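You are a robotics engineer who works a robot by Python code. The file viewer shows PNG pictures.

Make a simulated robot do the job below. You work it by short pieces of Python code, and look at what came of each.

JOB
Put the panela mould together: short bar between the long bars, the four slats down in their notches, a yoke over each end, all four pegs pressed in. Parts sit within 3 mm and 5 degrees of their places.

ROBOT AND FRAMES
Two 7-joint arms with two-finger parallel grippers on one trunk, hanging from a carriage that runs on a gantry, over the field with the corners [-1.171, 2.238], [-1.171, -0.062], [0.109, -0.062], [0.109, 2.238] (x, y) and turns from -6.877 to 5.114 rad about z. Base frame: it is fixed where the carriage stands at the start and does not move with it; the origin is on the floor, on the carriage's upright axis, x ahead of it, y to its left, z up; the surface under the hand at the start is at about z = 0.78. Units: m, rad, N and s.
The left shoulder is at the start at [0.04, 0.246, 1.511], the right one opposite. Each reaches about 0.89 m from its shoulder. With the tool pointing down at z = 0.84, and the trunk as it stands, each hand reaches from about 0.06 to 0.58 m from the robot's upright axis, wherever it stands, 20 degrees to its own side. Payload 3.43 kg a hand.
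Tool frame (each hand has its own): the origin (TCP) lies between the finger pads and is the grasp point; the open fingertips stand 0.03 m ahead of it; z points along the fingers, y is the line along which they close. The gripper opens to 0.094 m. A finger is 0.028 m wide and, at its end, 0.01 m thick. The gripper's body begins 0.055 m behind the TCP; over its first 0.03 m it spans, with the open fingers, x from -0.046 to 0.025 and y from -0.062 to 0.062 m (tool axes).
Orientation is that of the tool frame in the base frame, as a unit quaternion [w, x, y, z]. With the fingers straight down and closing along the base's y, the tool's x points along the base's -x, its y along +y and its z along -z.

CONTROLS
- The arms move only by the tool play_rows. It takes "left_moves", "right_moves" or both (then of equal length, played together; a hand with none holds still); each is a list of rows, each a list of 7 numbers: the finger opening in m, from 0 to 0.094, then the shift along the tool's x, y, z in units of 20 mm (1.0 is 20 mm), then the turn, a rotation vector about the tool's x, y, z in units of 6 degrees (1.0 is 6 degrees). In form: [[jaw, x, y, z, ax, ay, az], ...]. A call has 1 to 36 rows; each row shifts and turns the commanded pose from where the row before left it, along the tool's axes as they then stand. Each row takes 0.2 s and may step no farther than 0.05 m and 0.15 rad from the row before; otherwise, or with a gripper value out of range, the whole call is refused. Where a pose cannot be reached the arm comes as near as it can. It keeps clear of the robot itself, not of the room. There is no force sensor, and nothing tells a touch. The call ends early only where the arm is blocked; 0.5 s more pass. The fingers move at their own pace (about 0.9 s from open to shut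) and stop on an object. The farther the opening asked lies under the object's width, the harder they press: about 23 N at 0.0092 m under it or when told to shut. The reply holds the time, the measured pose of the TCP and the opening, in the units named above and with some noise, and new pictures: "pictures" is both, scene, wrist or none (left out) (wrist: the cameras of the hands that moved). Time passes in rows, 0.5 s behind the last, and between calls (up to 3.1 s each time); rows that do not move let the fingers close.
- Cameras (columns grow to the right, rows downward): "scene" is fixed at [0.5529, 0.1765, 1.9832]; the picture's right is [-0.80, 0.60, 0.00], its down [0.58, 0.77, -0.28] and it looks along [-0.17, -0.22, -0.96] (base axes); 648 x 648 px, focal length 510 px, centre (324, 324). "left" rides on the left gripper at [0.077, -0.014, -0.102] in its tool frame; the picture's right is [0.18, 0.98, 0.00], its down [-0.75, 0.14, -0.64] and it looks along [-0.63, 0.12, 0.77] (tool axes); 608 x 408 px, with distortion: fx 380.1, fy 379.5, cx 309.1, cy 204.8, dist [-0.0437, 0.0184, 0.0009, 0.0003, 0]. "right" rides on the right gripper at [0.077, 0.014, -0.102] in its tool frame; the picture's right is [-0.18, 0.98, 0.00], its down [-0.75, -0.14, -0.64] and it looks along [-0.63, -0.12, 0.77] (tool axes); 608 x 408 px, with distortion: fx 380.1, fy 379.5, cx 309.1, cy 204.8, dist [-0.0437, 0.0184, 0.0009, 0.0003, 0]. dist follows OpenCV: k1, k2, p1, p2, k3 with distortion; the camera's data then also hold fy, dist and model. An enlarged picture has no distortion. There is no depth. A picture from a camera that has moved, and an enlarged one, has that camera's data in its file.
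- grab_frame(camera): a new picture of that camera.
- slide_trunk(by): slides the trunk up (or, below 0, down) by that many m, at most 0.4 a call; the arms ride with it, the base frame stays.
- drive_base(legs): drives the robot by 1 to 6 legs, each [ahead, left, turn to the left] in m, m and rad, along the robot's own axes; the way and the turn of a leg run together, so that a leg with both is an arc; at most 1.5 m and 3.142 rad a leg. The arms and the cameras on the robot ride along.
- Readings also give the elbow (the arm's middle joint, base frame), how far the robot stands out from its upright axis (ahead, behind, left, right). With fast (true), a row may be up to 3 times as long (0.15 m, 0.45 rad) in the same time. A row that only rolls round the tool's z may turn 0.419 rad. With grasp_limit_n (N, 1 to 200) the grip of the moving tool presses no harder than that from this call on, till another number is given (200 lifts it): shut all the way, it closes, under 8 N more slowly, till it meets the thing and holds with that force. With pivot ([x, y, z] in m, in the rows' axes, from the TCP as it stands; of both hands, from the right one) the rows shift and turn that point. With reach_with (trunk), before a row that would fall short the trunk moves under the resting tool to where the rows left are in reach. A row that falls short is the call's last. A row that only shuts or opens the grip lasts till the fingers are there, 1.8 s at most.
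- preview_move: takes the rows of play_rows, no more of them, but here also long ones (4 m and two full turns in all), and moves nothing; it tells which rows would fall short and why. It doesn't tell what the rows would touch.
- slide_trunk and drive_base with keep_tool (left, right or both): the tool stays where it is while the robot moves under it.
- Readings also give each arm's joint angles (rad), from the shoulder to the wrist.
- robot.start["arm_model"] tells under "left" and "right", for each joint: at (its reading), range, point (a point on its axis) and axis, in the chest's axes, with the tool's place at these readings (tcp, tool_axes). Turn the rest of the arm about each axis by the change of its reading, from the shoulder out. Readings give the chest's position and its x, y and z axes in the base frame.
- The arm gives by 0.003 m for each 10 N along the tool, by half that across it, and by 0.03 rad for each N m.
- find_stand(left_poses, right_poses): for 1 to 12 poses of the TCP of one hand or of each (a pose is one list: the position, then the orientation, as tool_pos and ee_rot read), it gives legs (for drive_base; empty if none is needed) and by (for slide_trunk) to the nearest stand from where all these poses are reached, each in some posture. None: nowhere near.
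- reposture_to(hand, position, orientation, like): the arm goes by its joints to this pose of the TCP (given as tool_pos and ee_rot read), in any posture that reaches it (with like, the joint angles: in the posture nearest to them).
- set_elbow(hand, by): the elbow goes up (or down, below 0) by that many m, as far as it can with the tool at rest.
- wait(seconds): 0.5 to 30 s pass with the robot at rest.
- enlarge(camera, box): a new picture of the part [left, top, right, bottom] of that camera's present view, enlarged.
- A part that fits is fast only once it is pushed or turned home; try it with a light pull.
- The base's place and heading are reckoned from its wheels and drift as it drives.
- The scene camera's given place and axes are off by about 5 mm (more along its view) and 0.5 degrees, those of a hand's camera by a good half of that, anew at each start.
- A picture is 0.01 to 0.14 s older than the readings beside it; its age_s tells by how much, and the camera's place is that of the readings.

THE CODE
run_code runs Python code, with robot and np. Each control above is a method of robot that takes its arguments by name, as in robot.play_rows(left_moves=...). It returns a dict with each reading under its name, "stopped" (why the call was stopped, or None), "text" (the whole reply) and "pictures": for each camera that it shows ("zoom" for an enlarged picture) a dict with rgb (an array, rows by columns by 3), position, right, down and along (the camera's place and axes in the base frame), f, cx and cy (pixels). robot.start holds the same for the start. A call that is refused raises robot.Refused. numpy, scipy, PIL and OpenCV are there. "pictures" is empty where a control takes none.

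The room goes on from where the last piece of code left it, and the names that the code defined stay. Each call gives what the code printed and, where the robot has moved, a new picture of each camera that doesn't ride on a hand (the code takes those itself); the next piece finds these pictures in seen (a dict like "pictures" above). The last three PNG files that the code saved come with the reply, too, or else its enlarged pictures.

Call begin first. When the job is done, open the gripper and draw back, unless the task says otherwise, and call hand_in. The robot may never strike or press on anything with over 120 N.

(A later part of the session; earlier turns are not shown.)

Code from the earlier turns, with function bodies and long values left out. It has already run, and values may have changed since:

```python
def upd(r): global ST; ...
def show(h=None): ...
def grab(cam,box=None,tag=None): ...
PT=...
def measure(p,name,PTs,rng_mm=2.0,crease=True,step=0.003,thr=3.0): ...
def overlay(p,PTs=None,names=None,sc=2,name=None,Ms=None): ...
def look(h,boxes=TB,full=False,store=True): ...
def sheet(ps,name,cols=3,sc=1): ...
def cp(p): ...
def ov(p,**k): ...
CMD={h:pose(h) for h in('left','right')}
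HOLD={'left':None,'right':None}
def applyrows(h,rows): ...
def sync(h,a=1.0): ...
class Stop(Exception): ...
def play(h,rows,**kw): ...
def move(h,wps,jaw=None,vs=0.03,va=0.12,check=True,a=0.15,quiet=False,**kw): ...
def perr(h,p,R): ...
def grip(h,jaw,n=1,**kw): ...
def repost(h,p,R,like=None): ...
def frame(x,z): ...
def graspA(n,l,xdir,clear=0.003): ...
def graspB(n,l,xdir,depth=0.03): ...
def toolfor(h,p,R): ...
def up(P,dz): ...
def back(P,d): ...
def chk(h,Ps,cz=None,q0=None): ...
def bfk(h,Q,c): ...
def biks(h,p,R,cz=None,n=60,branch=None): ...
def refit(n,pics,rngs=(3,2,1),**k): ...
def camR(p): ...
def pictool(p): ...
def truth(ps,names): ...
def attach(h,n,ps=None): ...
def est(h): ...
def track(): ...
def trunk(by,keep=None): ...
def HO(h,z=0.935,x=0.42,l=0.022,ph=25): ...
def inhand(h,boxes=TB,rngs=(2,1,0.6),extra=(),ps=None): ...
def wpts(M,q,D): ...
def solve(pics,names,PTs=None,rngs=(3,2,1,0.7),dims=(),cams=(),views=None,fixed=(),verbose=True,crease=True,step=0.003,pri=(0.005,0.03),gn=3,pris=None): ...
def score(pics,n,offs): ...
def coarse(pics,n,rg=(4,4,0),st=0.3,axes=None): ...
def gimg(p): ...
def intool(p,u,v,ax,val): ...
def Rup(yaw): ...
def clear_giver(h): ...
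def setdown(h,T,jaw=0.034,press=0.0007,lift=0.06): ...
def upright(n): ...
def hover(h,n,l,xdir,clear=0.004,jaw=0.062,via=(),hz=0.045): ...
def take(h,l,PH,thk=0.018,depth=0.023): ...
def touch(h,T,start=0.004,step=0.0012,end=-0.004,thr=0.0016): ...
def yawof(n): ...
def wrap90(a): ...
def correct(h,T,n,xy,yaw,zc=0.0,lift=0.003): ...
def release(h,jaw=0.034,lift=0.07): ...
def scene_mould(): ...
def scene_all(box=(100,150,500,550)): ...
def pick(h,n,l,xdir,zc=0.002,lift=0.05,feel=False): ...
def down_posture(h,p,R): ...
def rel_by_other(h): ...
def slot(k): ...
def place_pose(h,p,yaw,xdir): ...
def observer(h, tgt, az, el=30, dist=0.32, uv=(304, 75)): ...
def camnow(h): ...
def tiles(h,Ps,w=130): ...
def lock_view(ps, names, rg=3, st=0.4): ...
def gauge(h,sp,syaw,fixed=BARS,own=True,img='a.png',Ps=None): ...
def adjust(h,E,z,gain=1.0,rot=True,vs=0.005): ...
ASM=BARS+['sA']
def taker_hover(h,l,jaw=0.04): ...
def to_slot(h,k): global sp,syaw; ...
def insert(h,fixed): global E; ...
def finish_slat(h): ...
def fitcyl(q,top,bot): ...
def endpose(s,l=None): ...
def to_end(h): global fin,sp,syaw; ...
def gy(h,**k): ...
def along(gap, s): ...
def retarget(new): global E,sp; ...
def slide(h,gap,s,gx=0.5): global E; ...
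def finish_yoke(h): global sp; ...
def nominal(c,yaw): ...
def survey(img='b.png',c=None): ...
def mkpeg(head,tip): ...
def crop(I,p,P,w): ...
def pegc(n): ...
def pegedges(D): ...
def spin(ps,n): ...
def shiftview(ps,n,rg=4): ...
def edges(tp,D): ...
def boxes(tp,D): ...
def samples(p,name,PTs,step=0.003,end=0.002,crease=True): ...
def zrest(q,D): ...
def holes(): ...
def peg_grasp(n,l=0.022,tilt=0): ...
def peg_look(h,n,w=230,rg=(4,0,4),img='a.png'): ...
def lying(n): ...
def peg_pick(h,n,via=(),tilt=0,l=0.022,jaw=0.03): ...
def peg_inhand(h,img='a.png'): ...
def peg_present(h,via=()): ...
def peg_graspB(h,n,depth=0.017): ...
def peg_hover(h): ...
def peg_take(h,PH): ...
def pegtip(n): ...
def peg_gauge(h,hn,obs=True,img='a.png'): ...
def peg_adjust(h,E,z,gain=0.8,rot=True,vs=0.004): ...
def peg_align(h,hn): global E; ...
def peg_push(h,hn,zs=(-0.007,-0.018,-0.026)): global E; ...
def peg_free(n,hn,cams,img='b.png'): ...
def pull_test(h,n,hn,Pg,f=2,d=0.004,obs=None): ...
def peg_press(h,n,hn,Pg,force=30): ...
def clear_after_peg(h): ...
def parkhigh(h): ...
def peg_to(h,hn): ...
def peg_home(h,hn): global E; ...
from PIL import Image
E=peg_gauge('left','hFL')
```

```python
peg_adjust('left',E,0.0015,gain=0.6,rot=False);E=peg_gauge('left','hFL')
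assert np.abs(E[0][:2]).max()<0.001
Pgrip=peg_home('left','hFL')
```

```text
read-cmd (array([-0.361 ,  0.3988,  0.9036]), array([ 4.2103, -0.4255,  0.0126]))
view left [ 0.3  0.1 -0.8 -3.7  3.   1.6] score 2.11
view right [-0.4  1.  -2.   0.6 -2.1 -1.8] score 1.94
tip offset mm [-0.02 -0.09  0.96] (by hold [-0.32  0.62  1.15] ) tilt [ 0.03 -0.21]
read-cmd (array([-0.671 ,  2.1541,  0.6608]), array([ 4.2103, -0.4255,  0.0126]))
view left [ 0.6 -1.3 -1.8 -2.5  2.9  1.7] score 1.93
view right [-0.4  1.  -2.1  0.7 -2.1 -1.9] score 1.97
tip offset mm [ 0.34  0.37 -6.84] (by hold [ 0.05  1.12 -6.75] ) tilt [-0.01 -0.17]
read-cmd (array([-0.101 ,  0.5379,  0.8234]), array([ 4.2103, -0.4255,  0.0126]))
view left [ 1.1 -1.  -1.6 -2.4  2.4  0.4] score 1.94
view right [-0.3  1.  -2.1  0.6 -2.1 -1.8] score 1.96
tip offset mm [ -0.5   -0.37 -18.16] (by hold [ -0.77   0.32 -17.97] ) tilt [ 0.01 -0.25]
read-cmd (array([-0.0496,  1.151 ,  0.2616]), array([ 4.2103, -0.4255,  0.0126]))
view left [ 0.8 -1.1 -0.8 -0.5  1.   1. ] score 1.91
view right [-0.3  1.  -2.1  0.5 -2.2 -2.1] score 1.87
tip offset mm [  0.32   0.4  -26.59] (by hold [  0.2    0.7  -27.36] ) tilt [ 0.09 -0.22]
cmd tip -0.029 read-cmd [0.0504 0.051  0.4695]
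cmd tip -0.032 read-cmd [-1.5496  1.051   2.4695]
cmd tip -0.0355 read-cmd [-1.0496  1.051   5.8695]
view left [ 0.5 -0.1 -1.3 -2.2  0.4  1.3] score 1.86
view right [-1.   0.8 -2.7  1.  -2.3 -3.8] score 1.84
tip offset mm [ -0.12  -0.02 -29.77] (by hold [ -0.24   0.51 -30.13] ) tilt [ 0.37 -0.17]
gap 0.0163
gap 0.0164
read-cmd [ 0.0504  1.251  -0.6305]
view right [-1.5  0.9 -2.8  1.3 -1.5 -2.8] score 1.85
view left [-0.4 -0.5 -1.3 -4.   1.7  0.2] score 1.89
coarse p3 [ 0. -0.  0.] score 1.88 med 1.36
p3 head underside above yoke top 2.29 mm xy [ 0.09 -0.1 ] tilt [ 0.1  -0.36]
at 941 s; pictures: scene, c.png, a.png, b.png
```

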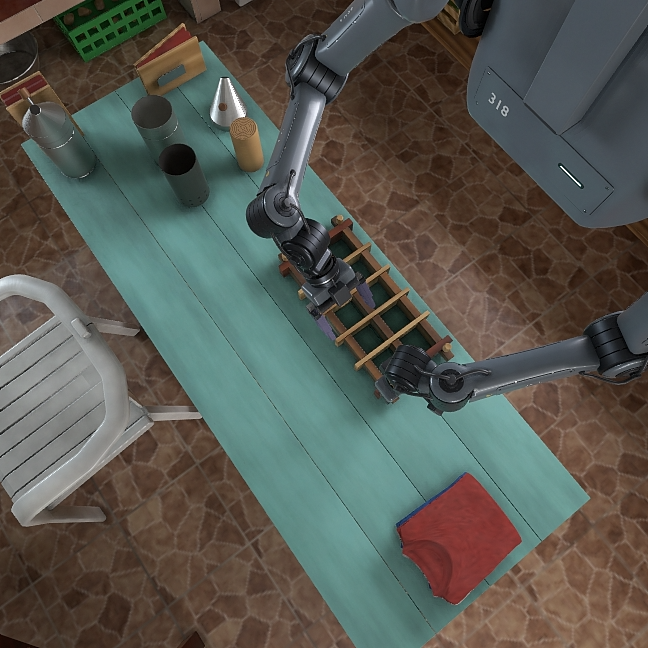

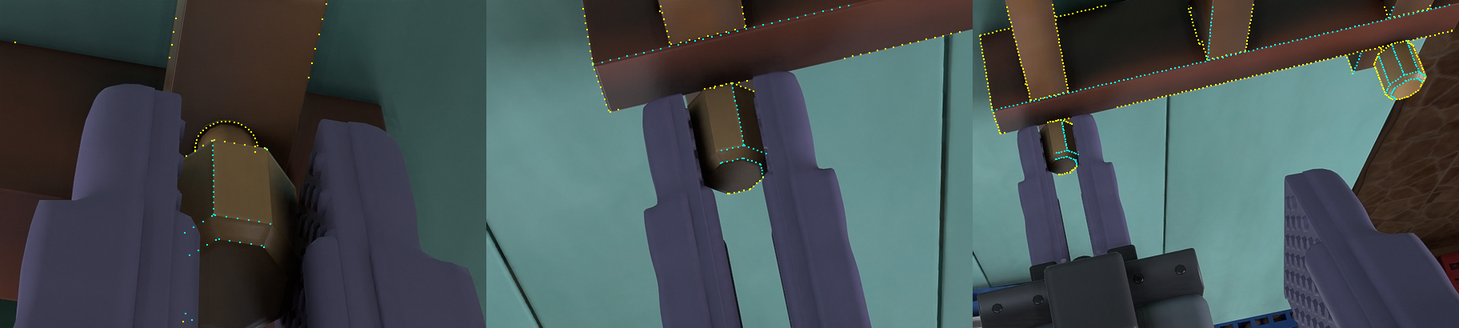

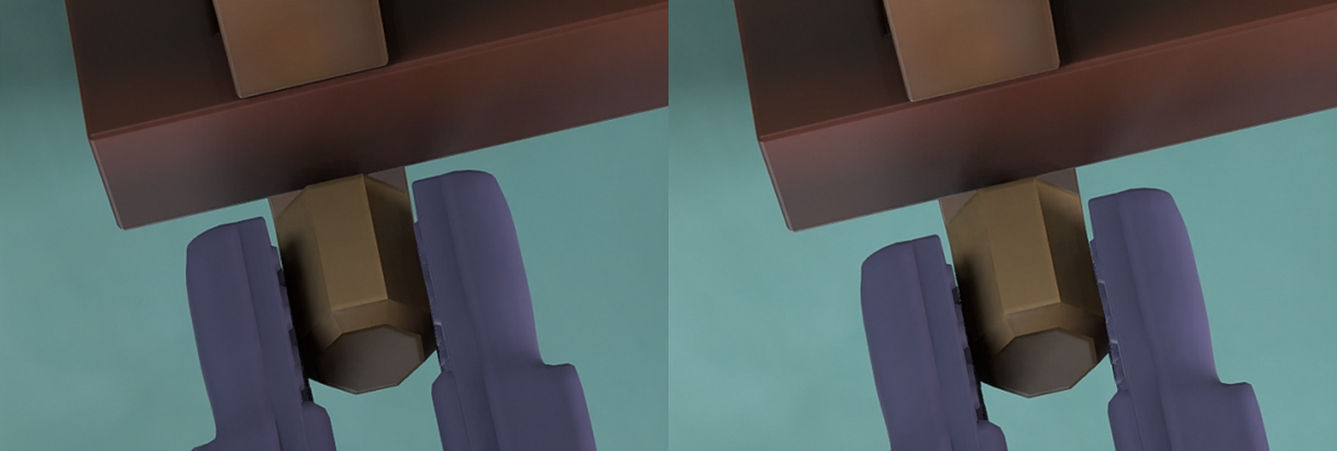

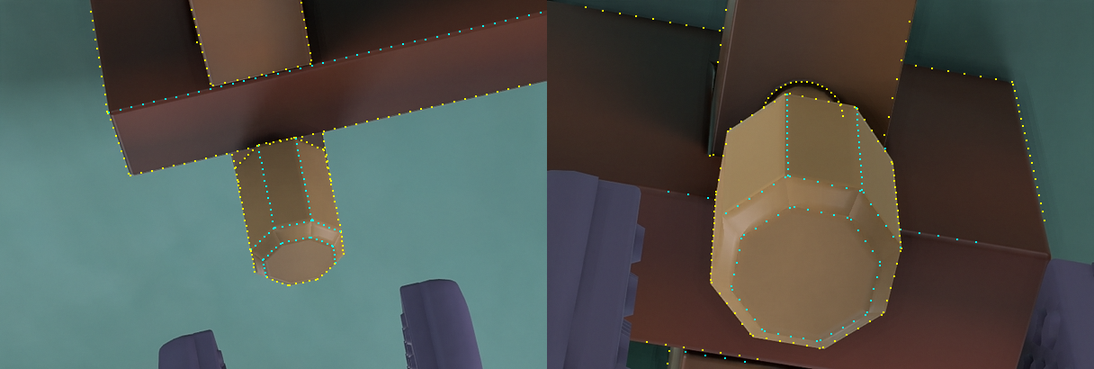

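```python
h='left'
grip(h,0.0,grasp_limit_n=200)
print('Pgrip',Pgrip[0],'CMD',CMD[h][0],'peg',PT['p3']['p'])
# head underside was 35 mm below TCP at Pgrip; top is 20 mm higher; fingertips 30 mm ahead of the TCP
C=up(Pgrip,0.015)
move(h,up(C,0.005),vs=0.006,a=0,check=False,quiet=True)
for d in (0.002,0.0,-0.002,-0.0045,-0.007):
    move(h,up(C,d),vs=0.001,a=0,check=False,quiet=True);print(d,perr(h,*CMD[h])[0])
a0=grab('right',tiles('right',[PT['hFL']['p']+[0,0,0.025]],w=110)[0])
move(h,up(C,0.003),vs=0.002,a=0,check=False,quiet=True)
move(h,up(Pgrip,0.035),vs=0.008,a=0,check=False,quiet=True);grip(h,0.032)
ps=peg_free('p3','hFL',['right','left'])
sheet([a0],'a.png',1,0.8)
```

```text
Pgrip [0.3265 0.1067 0.8589] CMD [0.3265 0.1067 0.8939] peg [0.3279 0.1066 0.8248]
0.002 [-1.1496  0.751   0.5695]
0.0 [0.2504 0.551  2.5695]
-0.002 [0.3504 0.351  4.4695]
-0.0045 [0.5504 0.551  8.4695]
-0.007 [ 0.9504  0.551  10.9695]
view right [-1.9  0.3 -0.5  2.4  1.2 -1.8] score 1.95
view left [-0.8 -0.6  0.1 -2.   0.2 -0.6] score 1.91
coarse p3 [ 0. -0.  0.] score 1.98 med 1.42
p3 head underside above yoke top 2.20 mm xy [ 0.05 -0.36] tilt [ 0.05 -0.28]
at 950 s; pictures: scene, b.png, a.png
```

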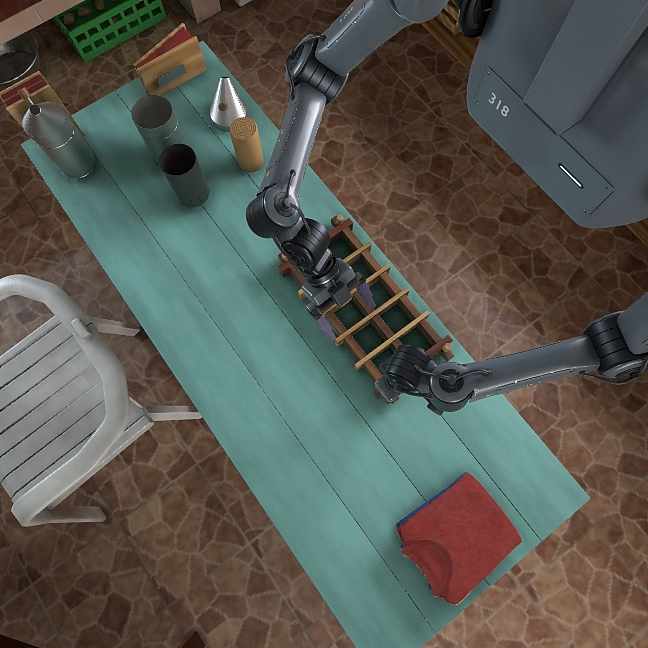

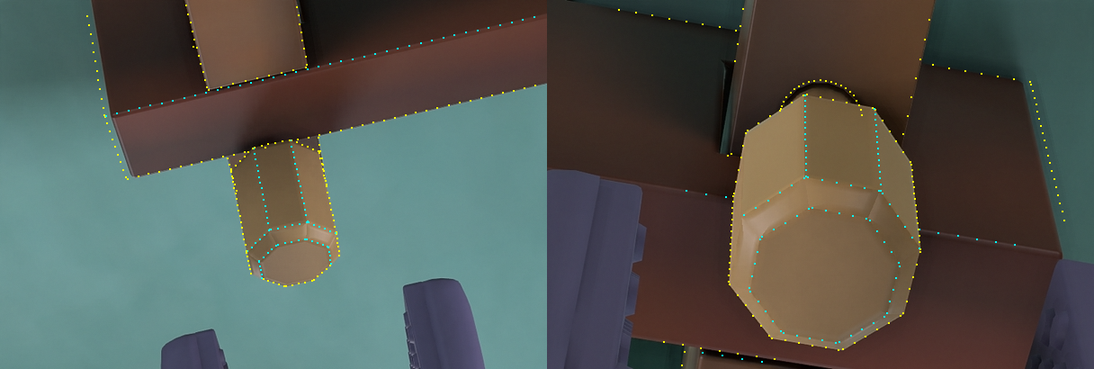

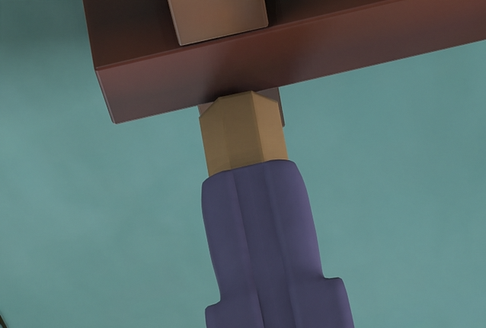

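```python
clear_after_peg('left')
grip('left',0.094);grip('right',0.094)
print(ASM, list(PT.keys()))
survey()
```

```text
right [ 0.3796 -0.3407  0.9783] x [ 0.344 -0.939 -0.003] z [-0.003  0.002 -1.   ] gap 0.094 q [0.469, 0.939, -0.906, 1.651, -1.278, -0.578, 0.063] elb [0.1579, -0.5043, 1.3229] chest z 1.5071
left [0.3986 0.3515 0.9703] x [-0.258  0.966  0.002] z [-0.002  0.001 -1.   ] gap 0.032 q [0.04, -0.059, 0.518, 1.62, -0.92, -1.662, -0.911] elb [0.0809, 0.2408, 1.1686] chest z 1.5071
['L2', 'S', 'L1', 'sA', 'sB', 'sC', 'sD', 'Y1', 'Y2'] ['L1', 'L2', 'S', 'sA', 'sB', 'sC', 'sD', 'Y1', 'Y2', 'hNL', 'hFL', 'hNR', 'hFR', 'p1', 'p2', 'p4', 'p3']
L2 [ 0.1614 -0.099   0.8   ] yaw 89.96  n 627 mad 0.06 sd [0.04 0.13 0.34]
S [ 0.2444 -0.099   0.8   ] yaw 89.91  n 718 mad 0.08 sd [0.04 0.14 0.38]
L1 [ 0.3274 -0.0993  0.8   ] yaw 89.86  n 412 mad 0.11 sd [0.05 0.19 0.39]
sA [ 0.2445 -0.2118  0.8   ] yaw 0.07  n 402 mad 0.06 sd [0.14 0.05 0.91]
sB [ 0.2446 -0.1368  0.8   ] yaw 0.11  n 448 mad 0.06 sd [0.12 0.05 0.75]
sC [ 0.2447 -0.0617  0.8   ] yaw 0.10  n 420 mad 0.07 sd [0.16 0.05 0.79]
sD [0.2448 0.0133 0.8   ] yaw 0.12  n 451 mad 0.06 sd [0.26 0.05 0.78]
Y1 [0.2448 0.0927 0.8   ] yaw 0.14  n 248 mad 0.05 sd [0.19 0.05 0.74]
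Y2 [ 0.2447 -0.2907  0.8   ] yaw 0.08  n 279 mad 0.08 sd [0.13 0.07 1.09]
at 957 s; pictures: scene, b.png
```

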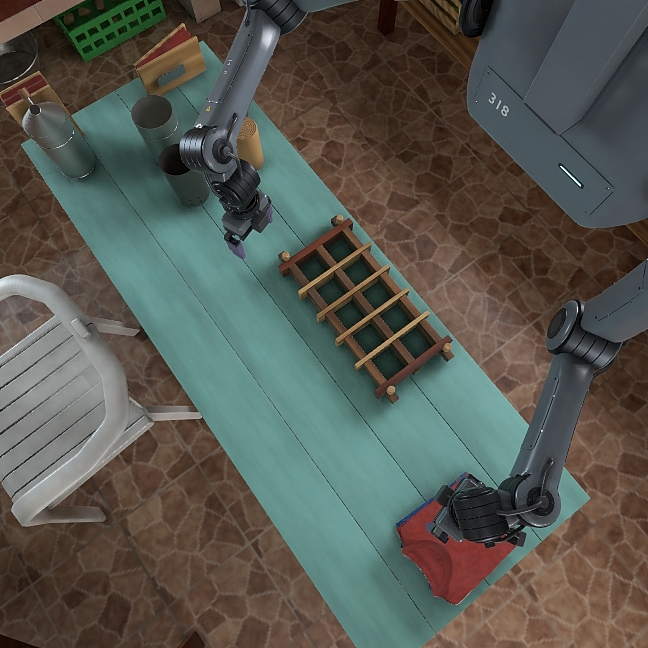

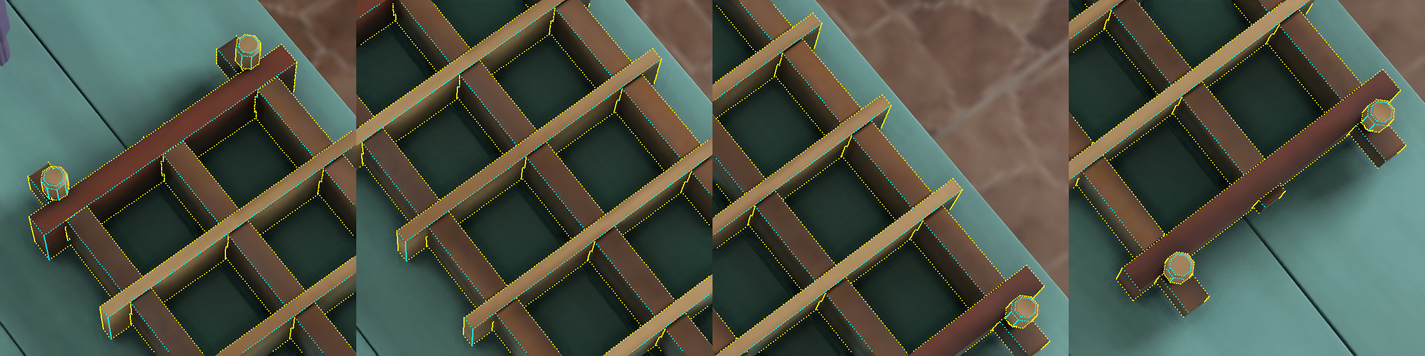

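```python
parkhigh('left');parkhigh('right');show('left');show('right')
upd(robot.wait(seconds=3))
z=robot.enlarge(camera='scene',box=[260,200,470,410])['pictures']['zoom']['rgb']
Image.fromarray(np.asarray(z,dtype=np.uint8)).resize((900,900)).save('a.png')
now=robot.grab_frame(camera='scene')['pictures']['scene']['rgb']
st=robot.start['pictures']['scene']['rgb']
Image.fromarray(np.hstack([st,now]).astype(np.uint8)).save('b.png')
```

```text
left [0.4899 0.3623 1.1909] x [0.004 1.    0.001] z [ 0.848 -0.003 -0.531] gap 0.094 q [-0.183, 0.152, 0.431, 2.162, -0.747, -0.862, -0.991] elb [0.0069, 0.3127, 1.1733] chest z 1.5068
right [ 0.4897 -0.3603  1.1891] x [-0.002 -1.    -0.001] z [ 0.85  -0.001 -0.527] gap 0.094 q [0.127, 1.395, -0.744, 2.182, 0.091, -0.721, -0.187] elb [0.0735, -0.5776, 1.4317] chest z 1.5068
at 966 s; pictures: scene, a.png, b.png
```

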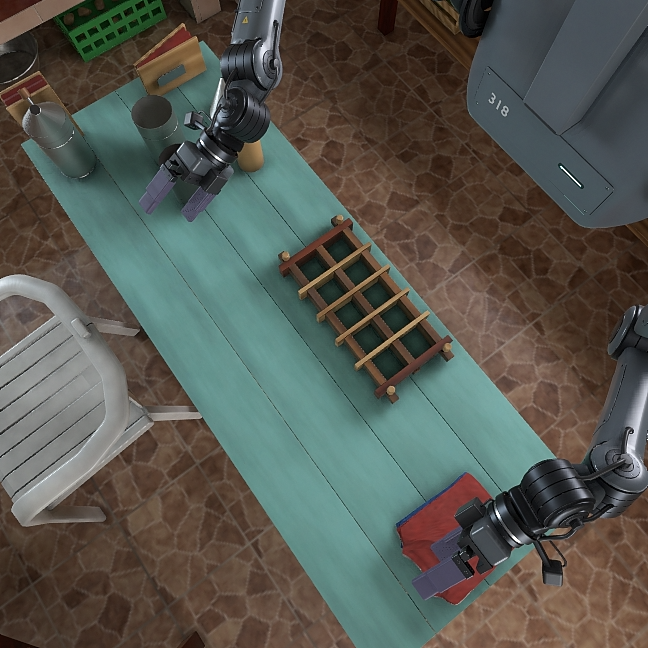

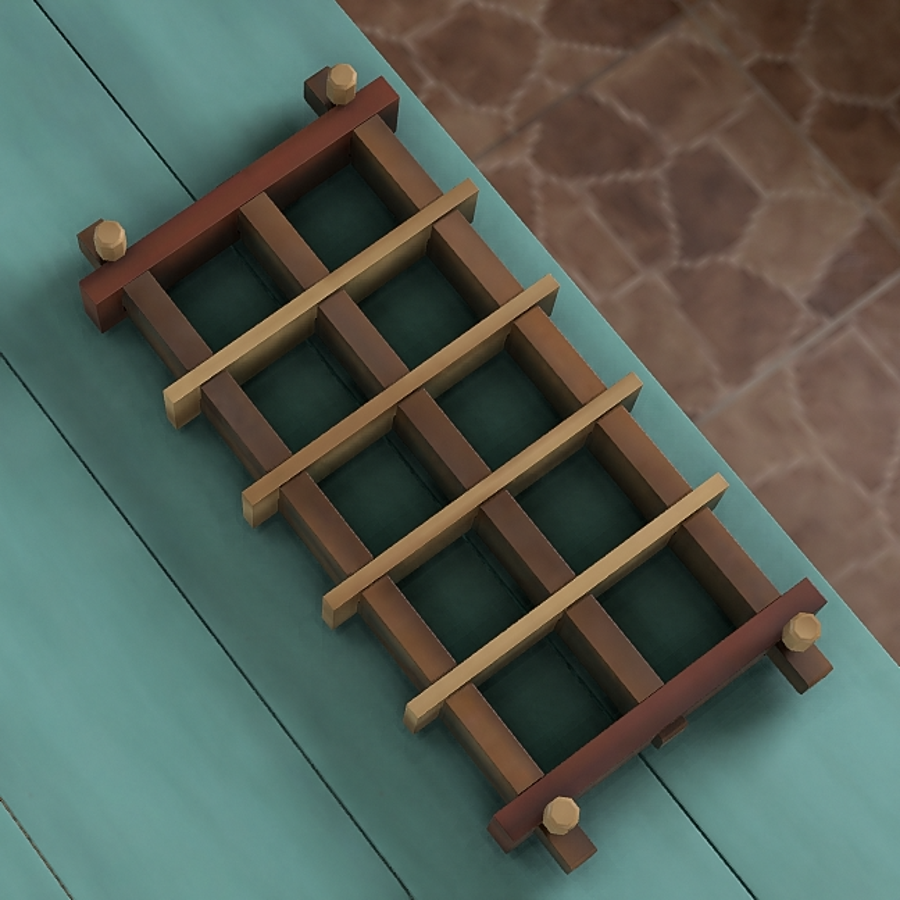

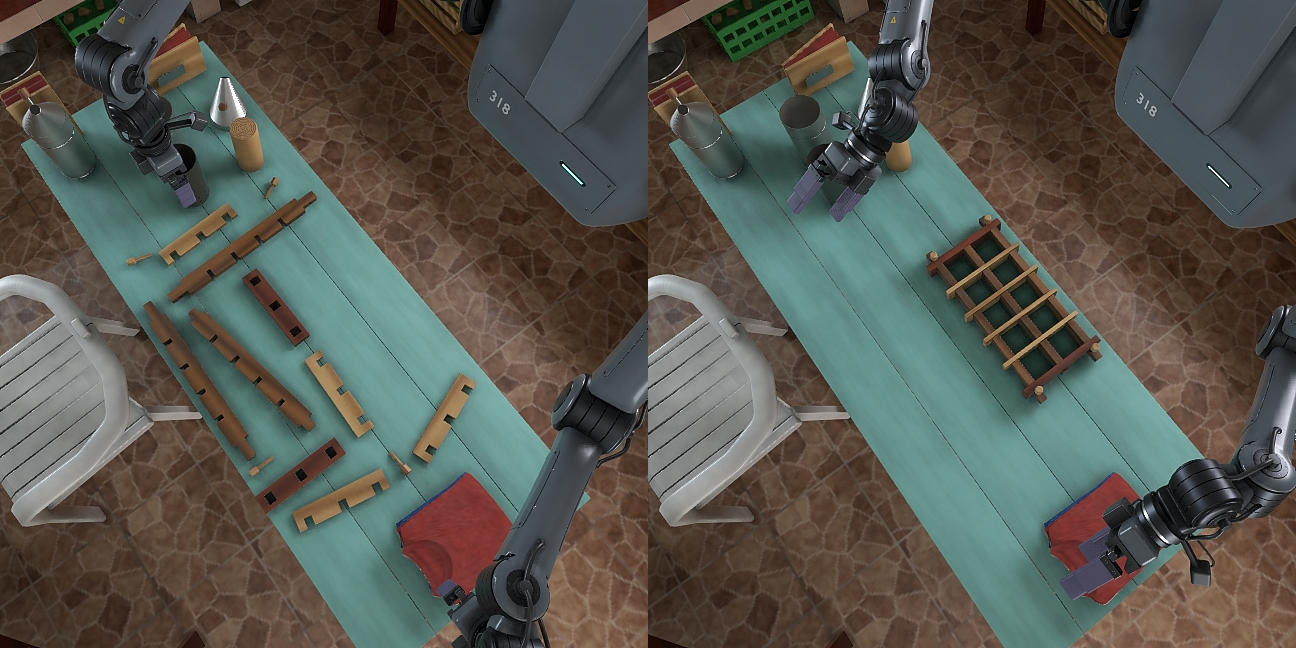

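Request:
hand_in()

```text
Handed in.
```

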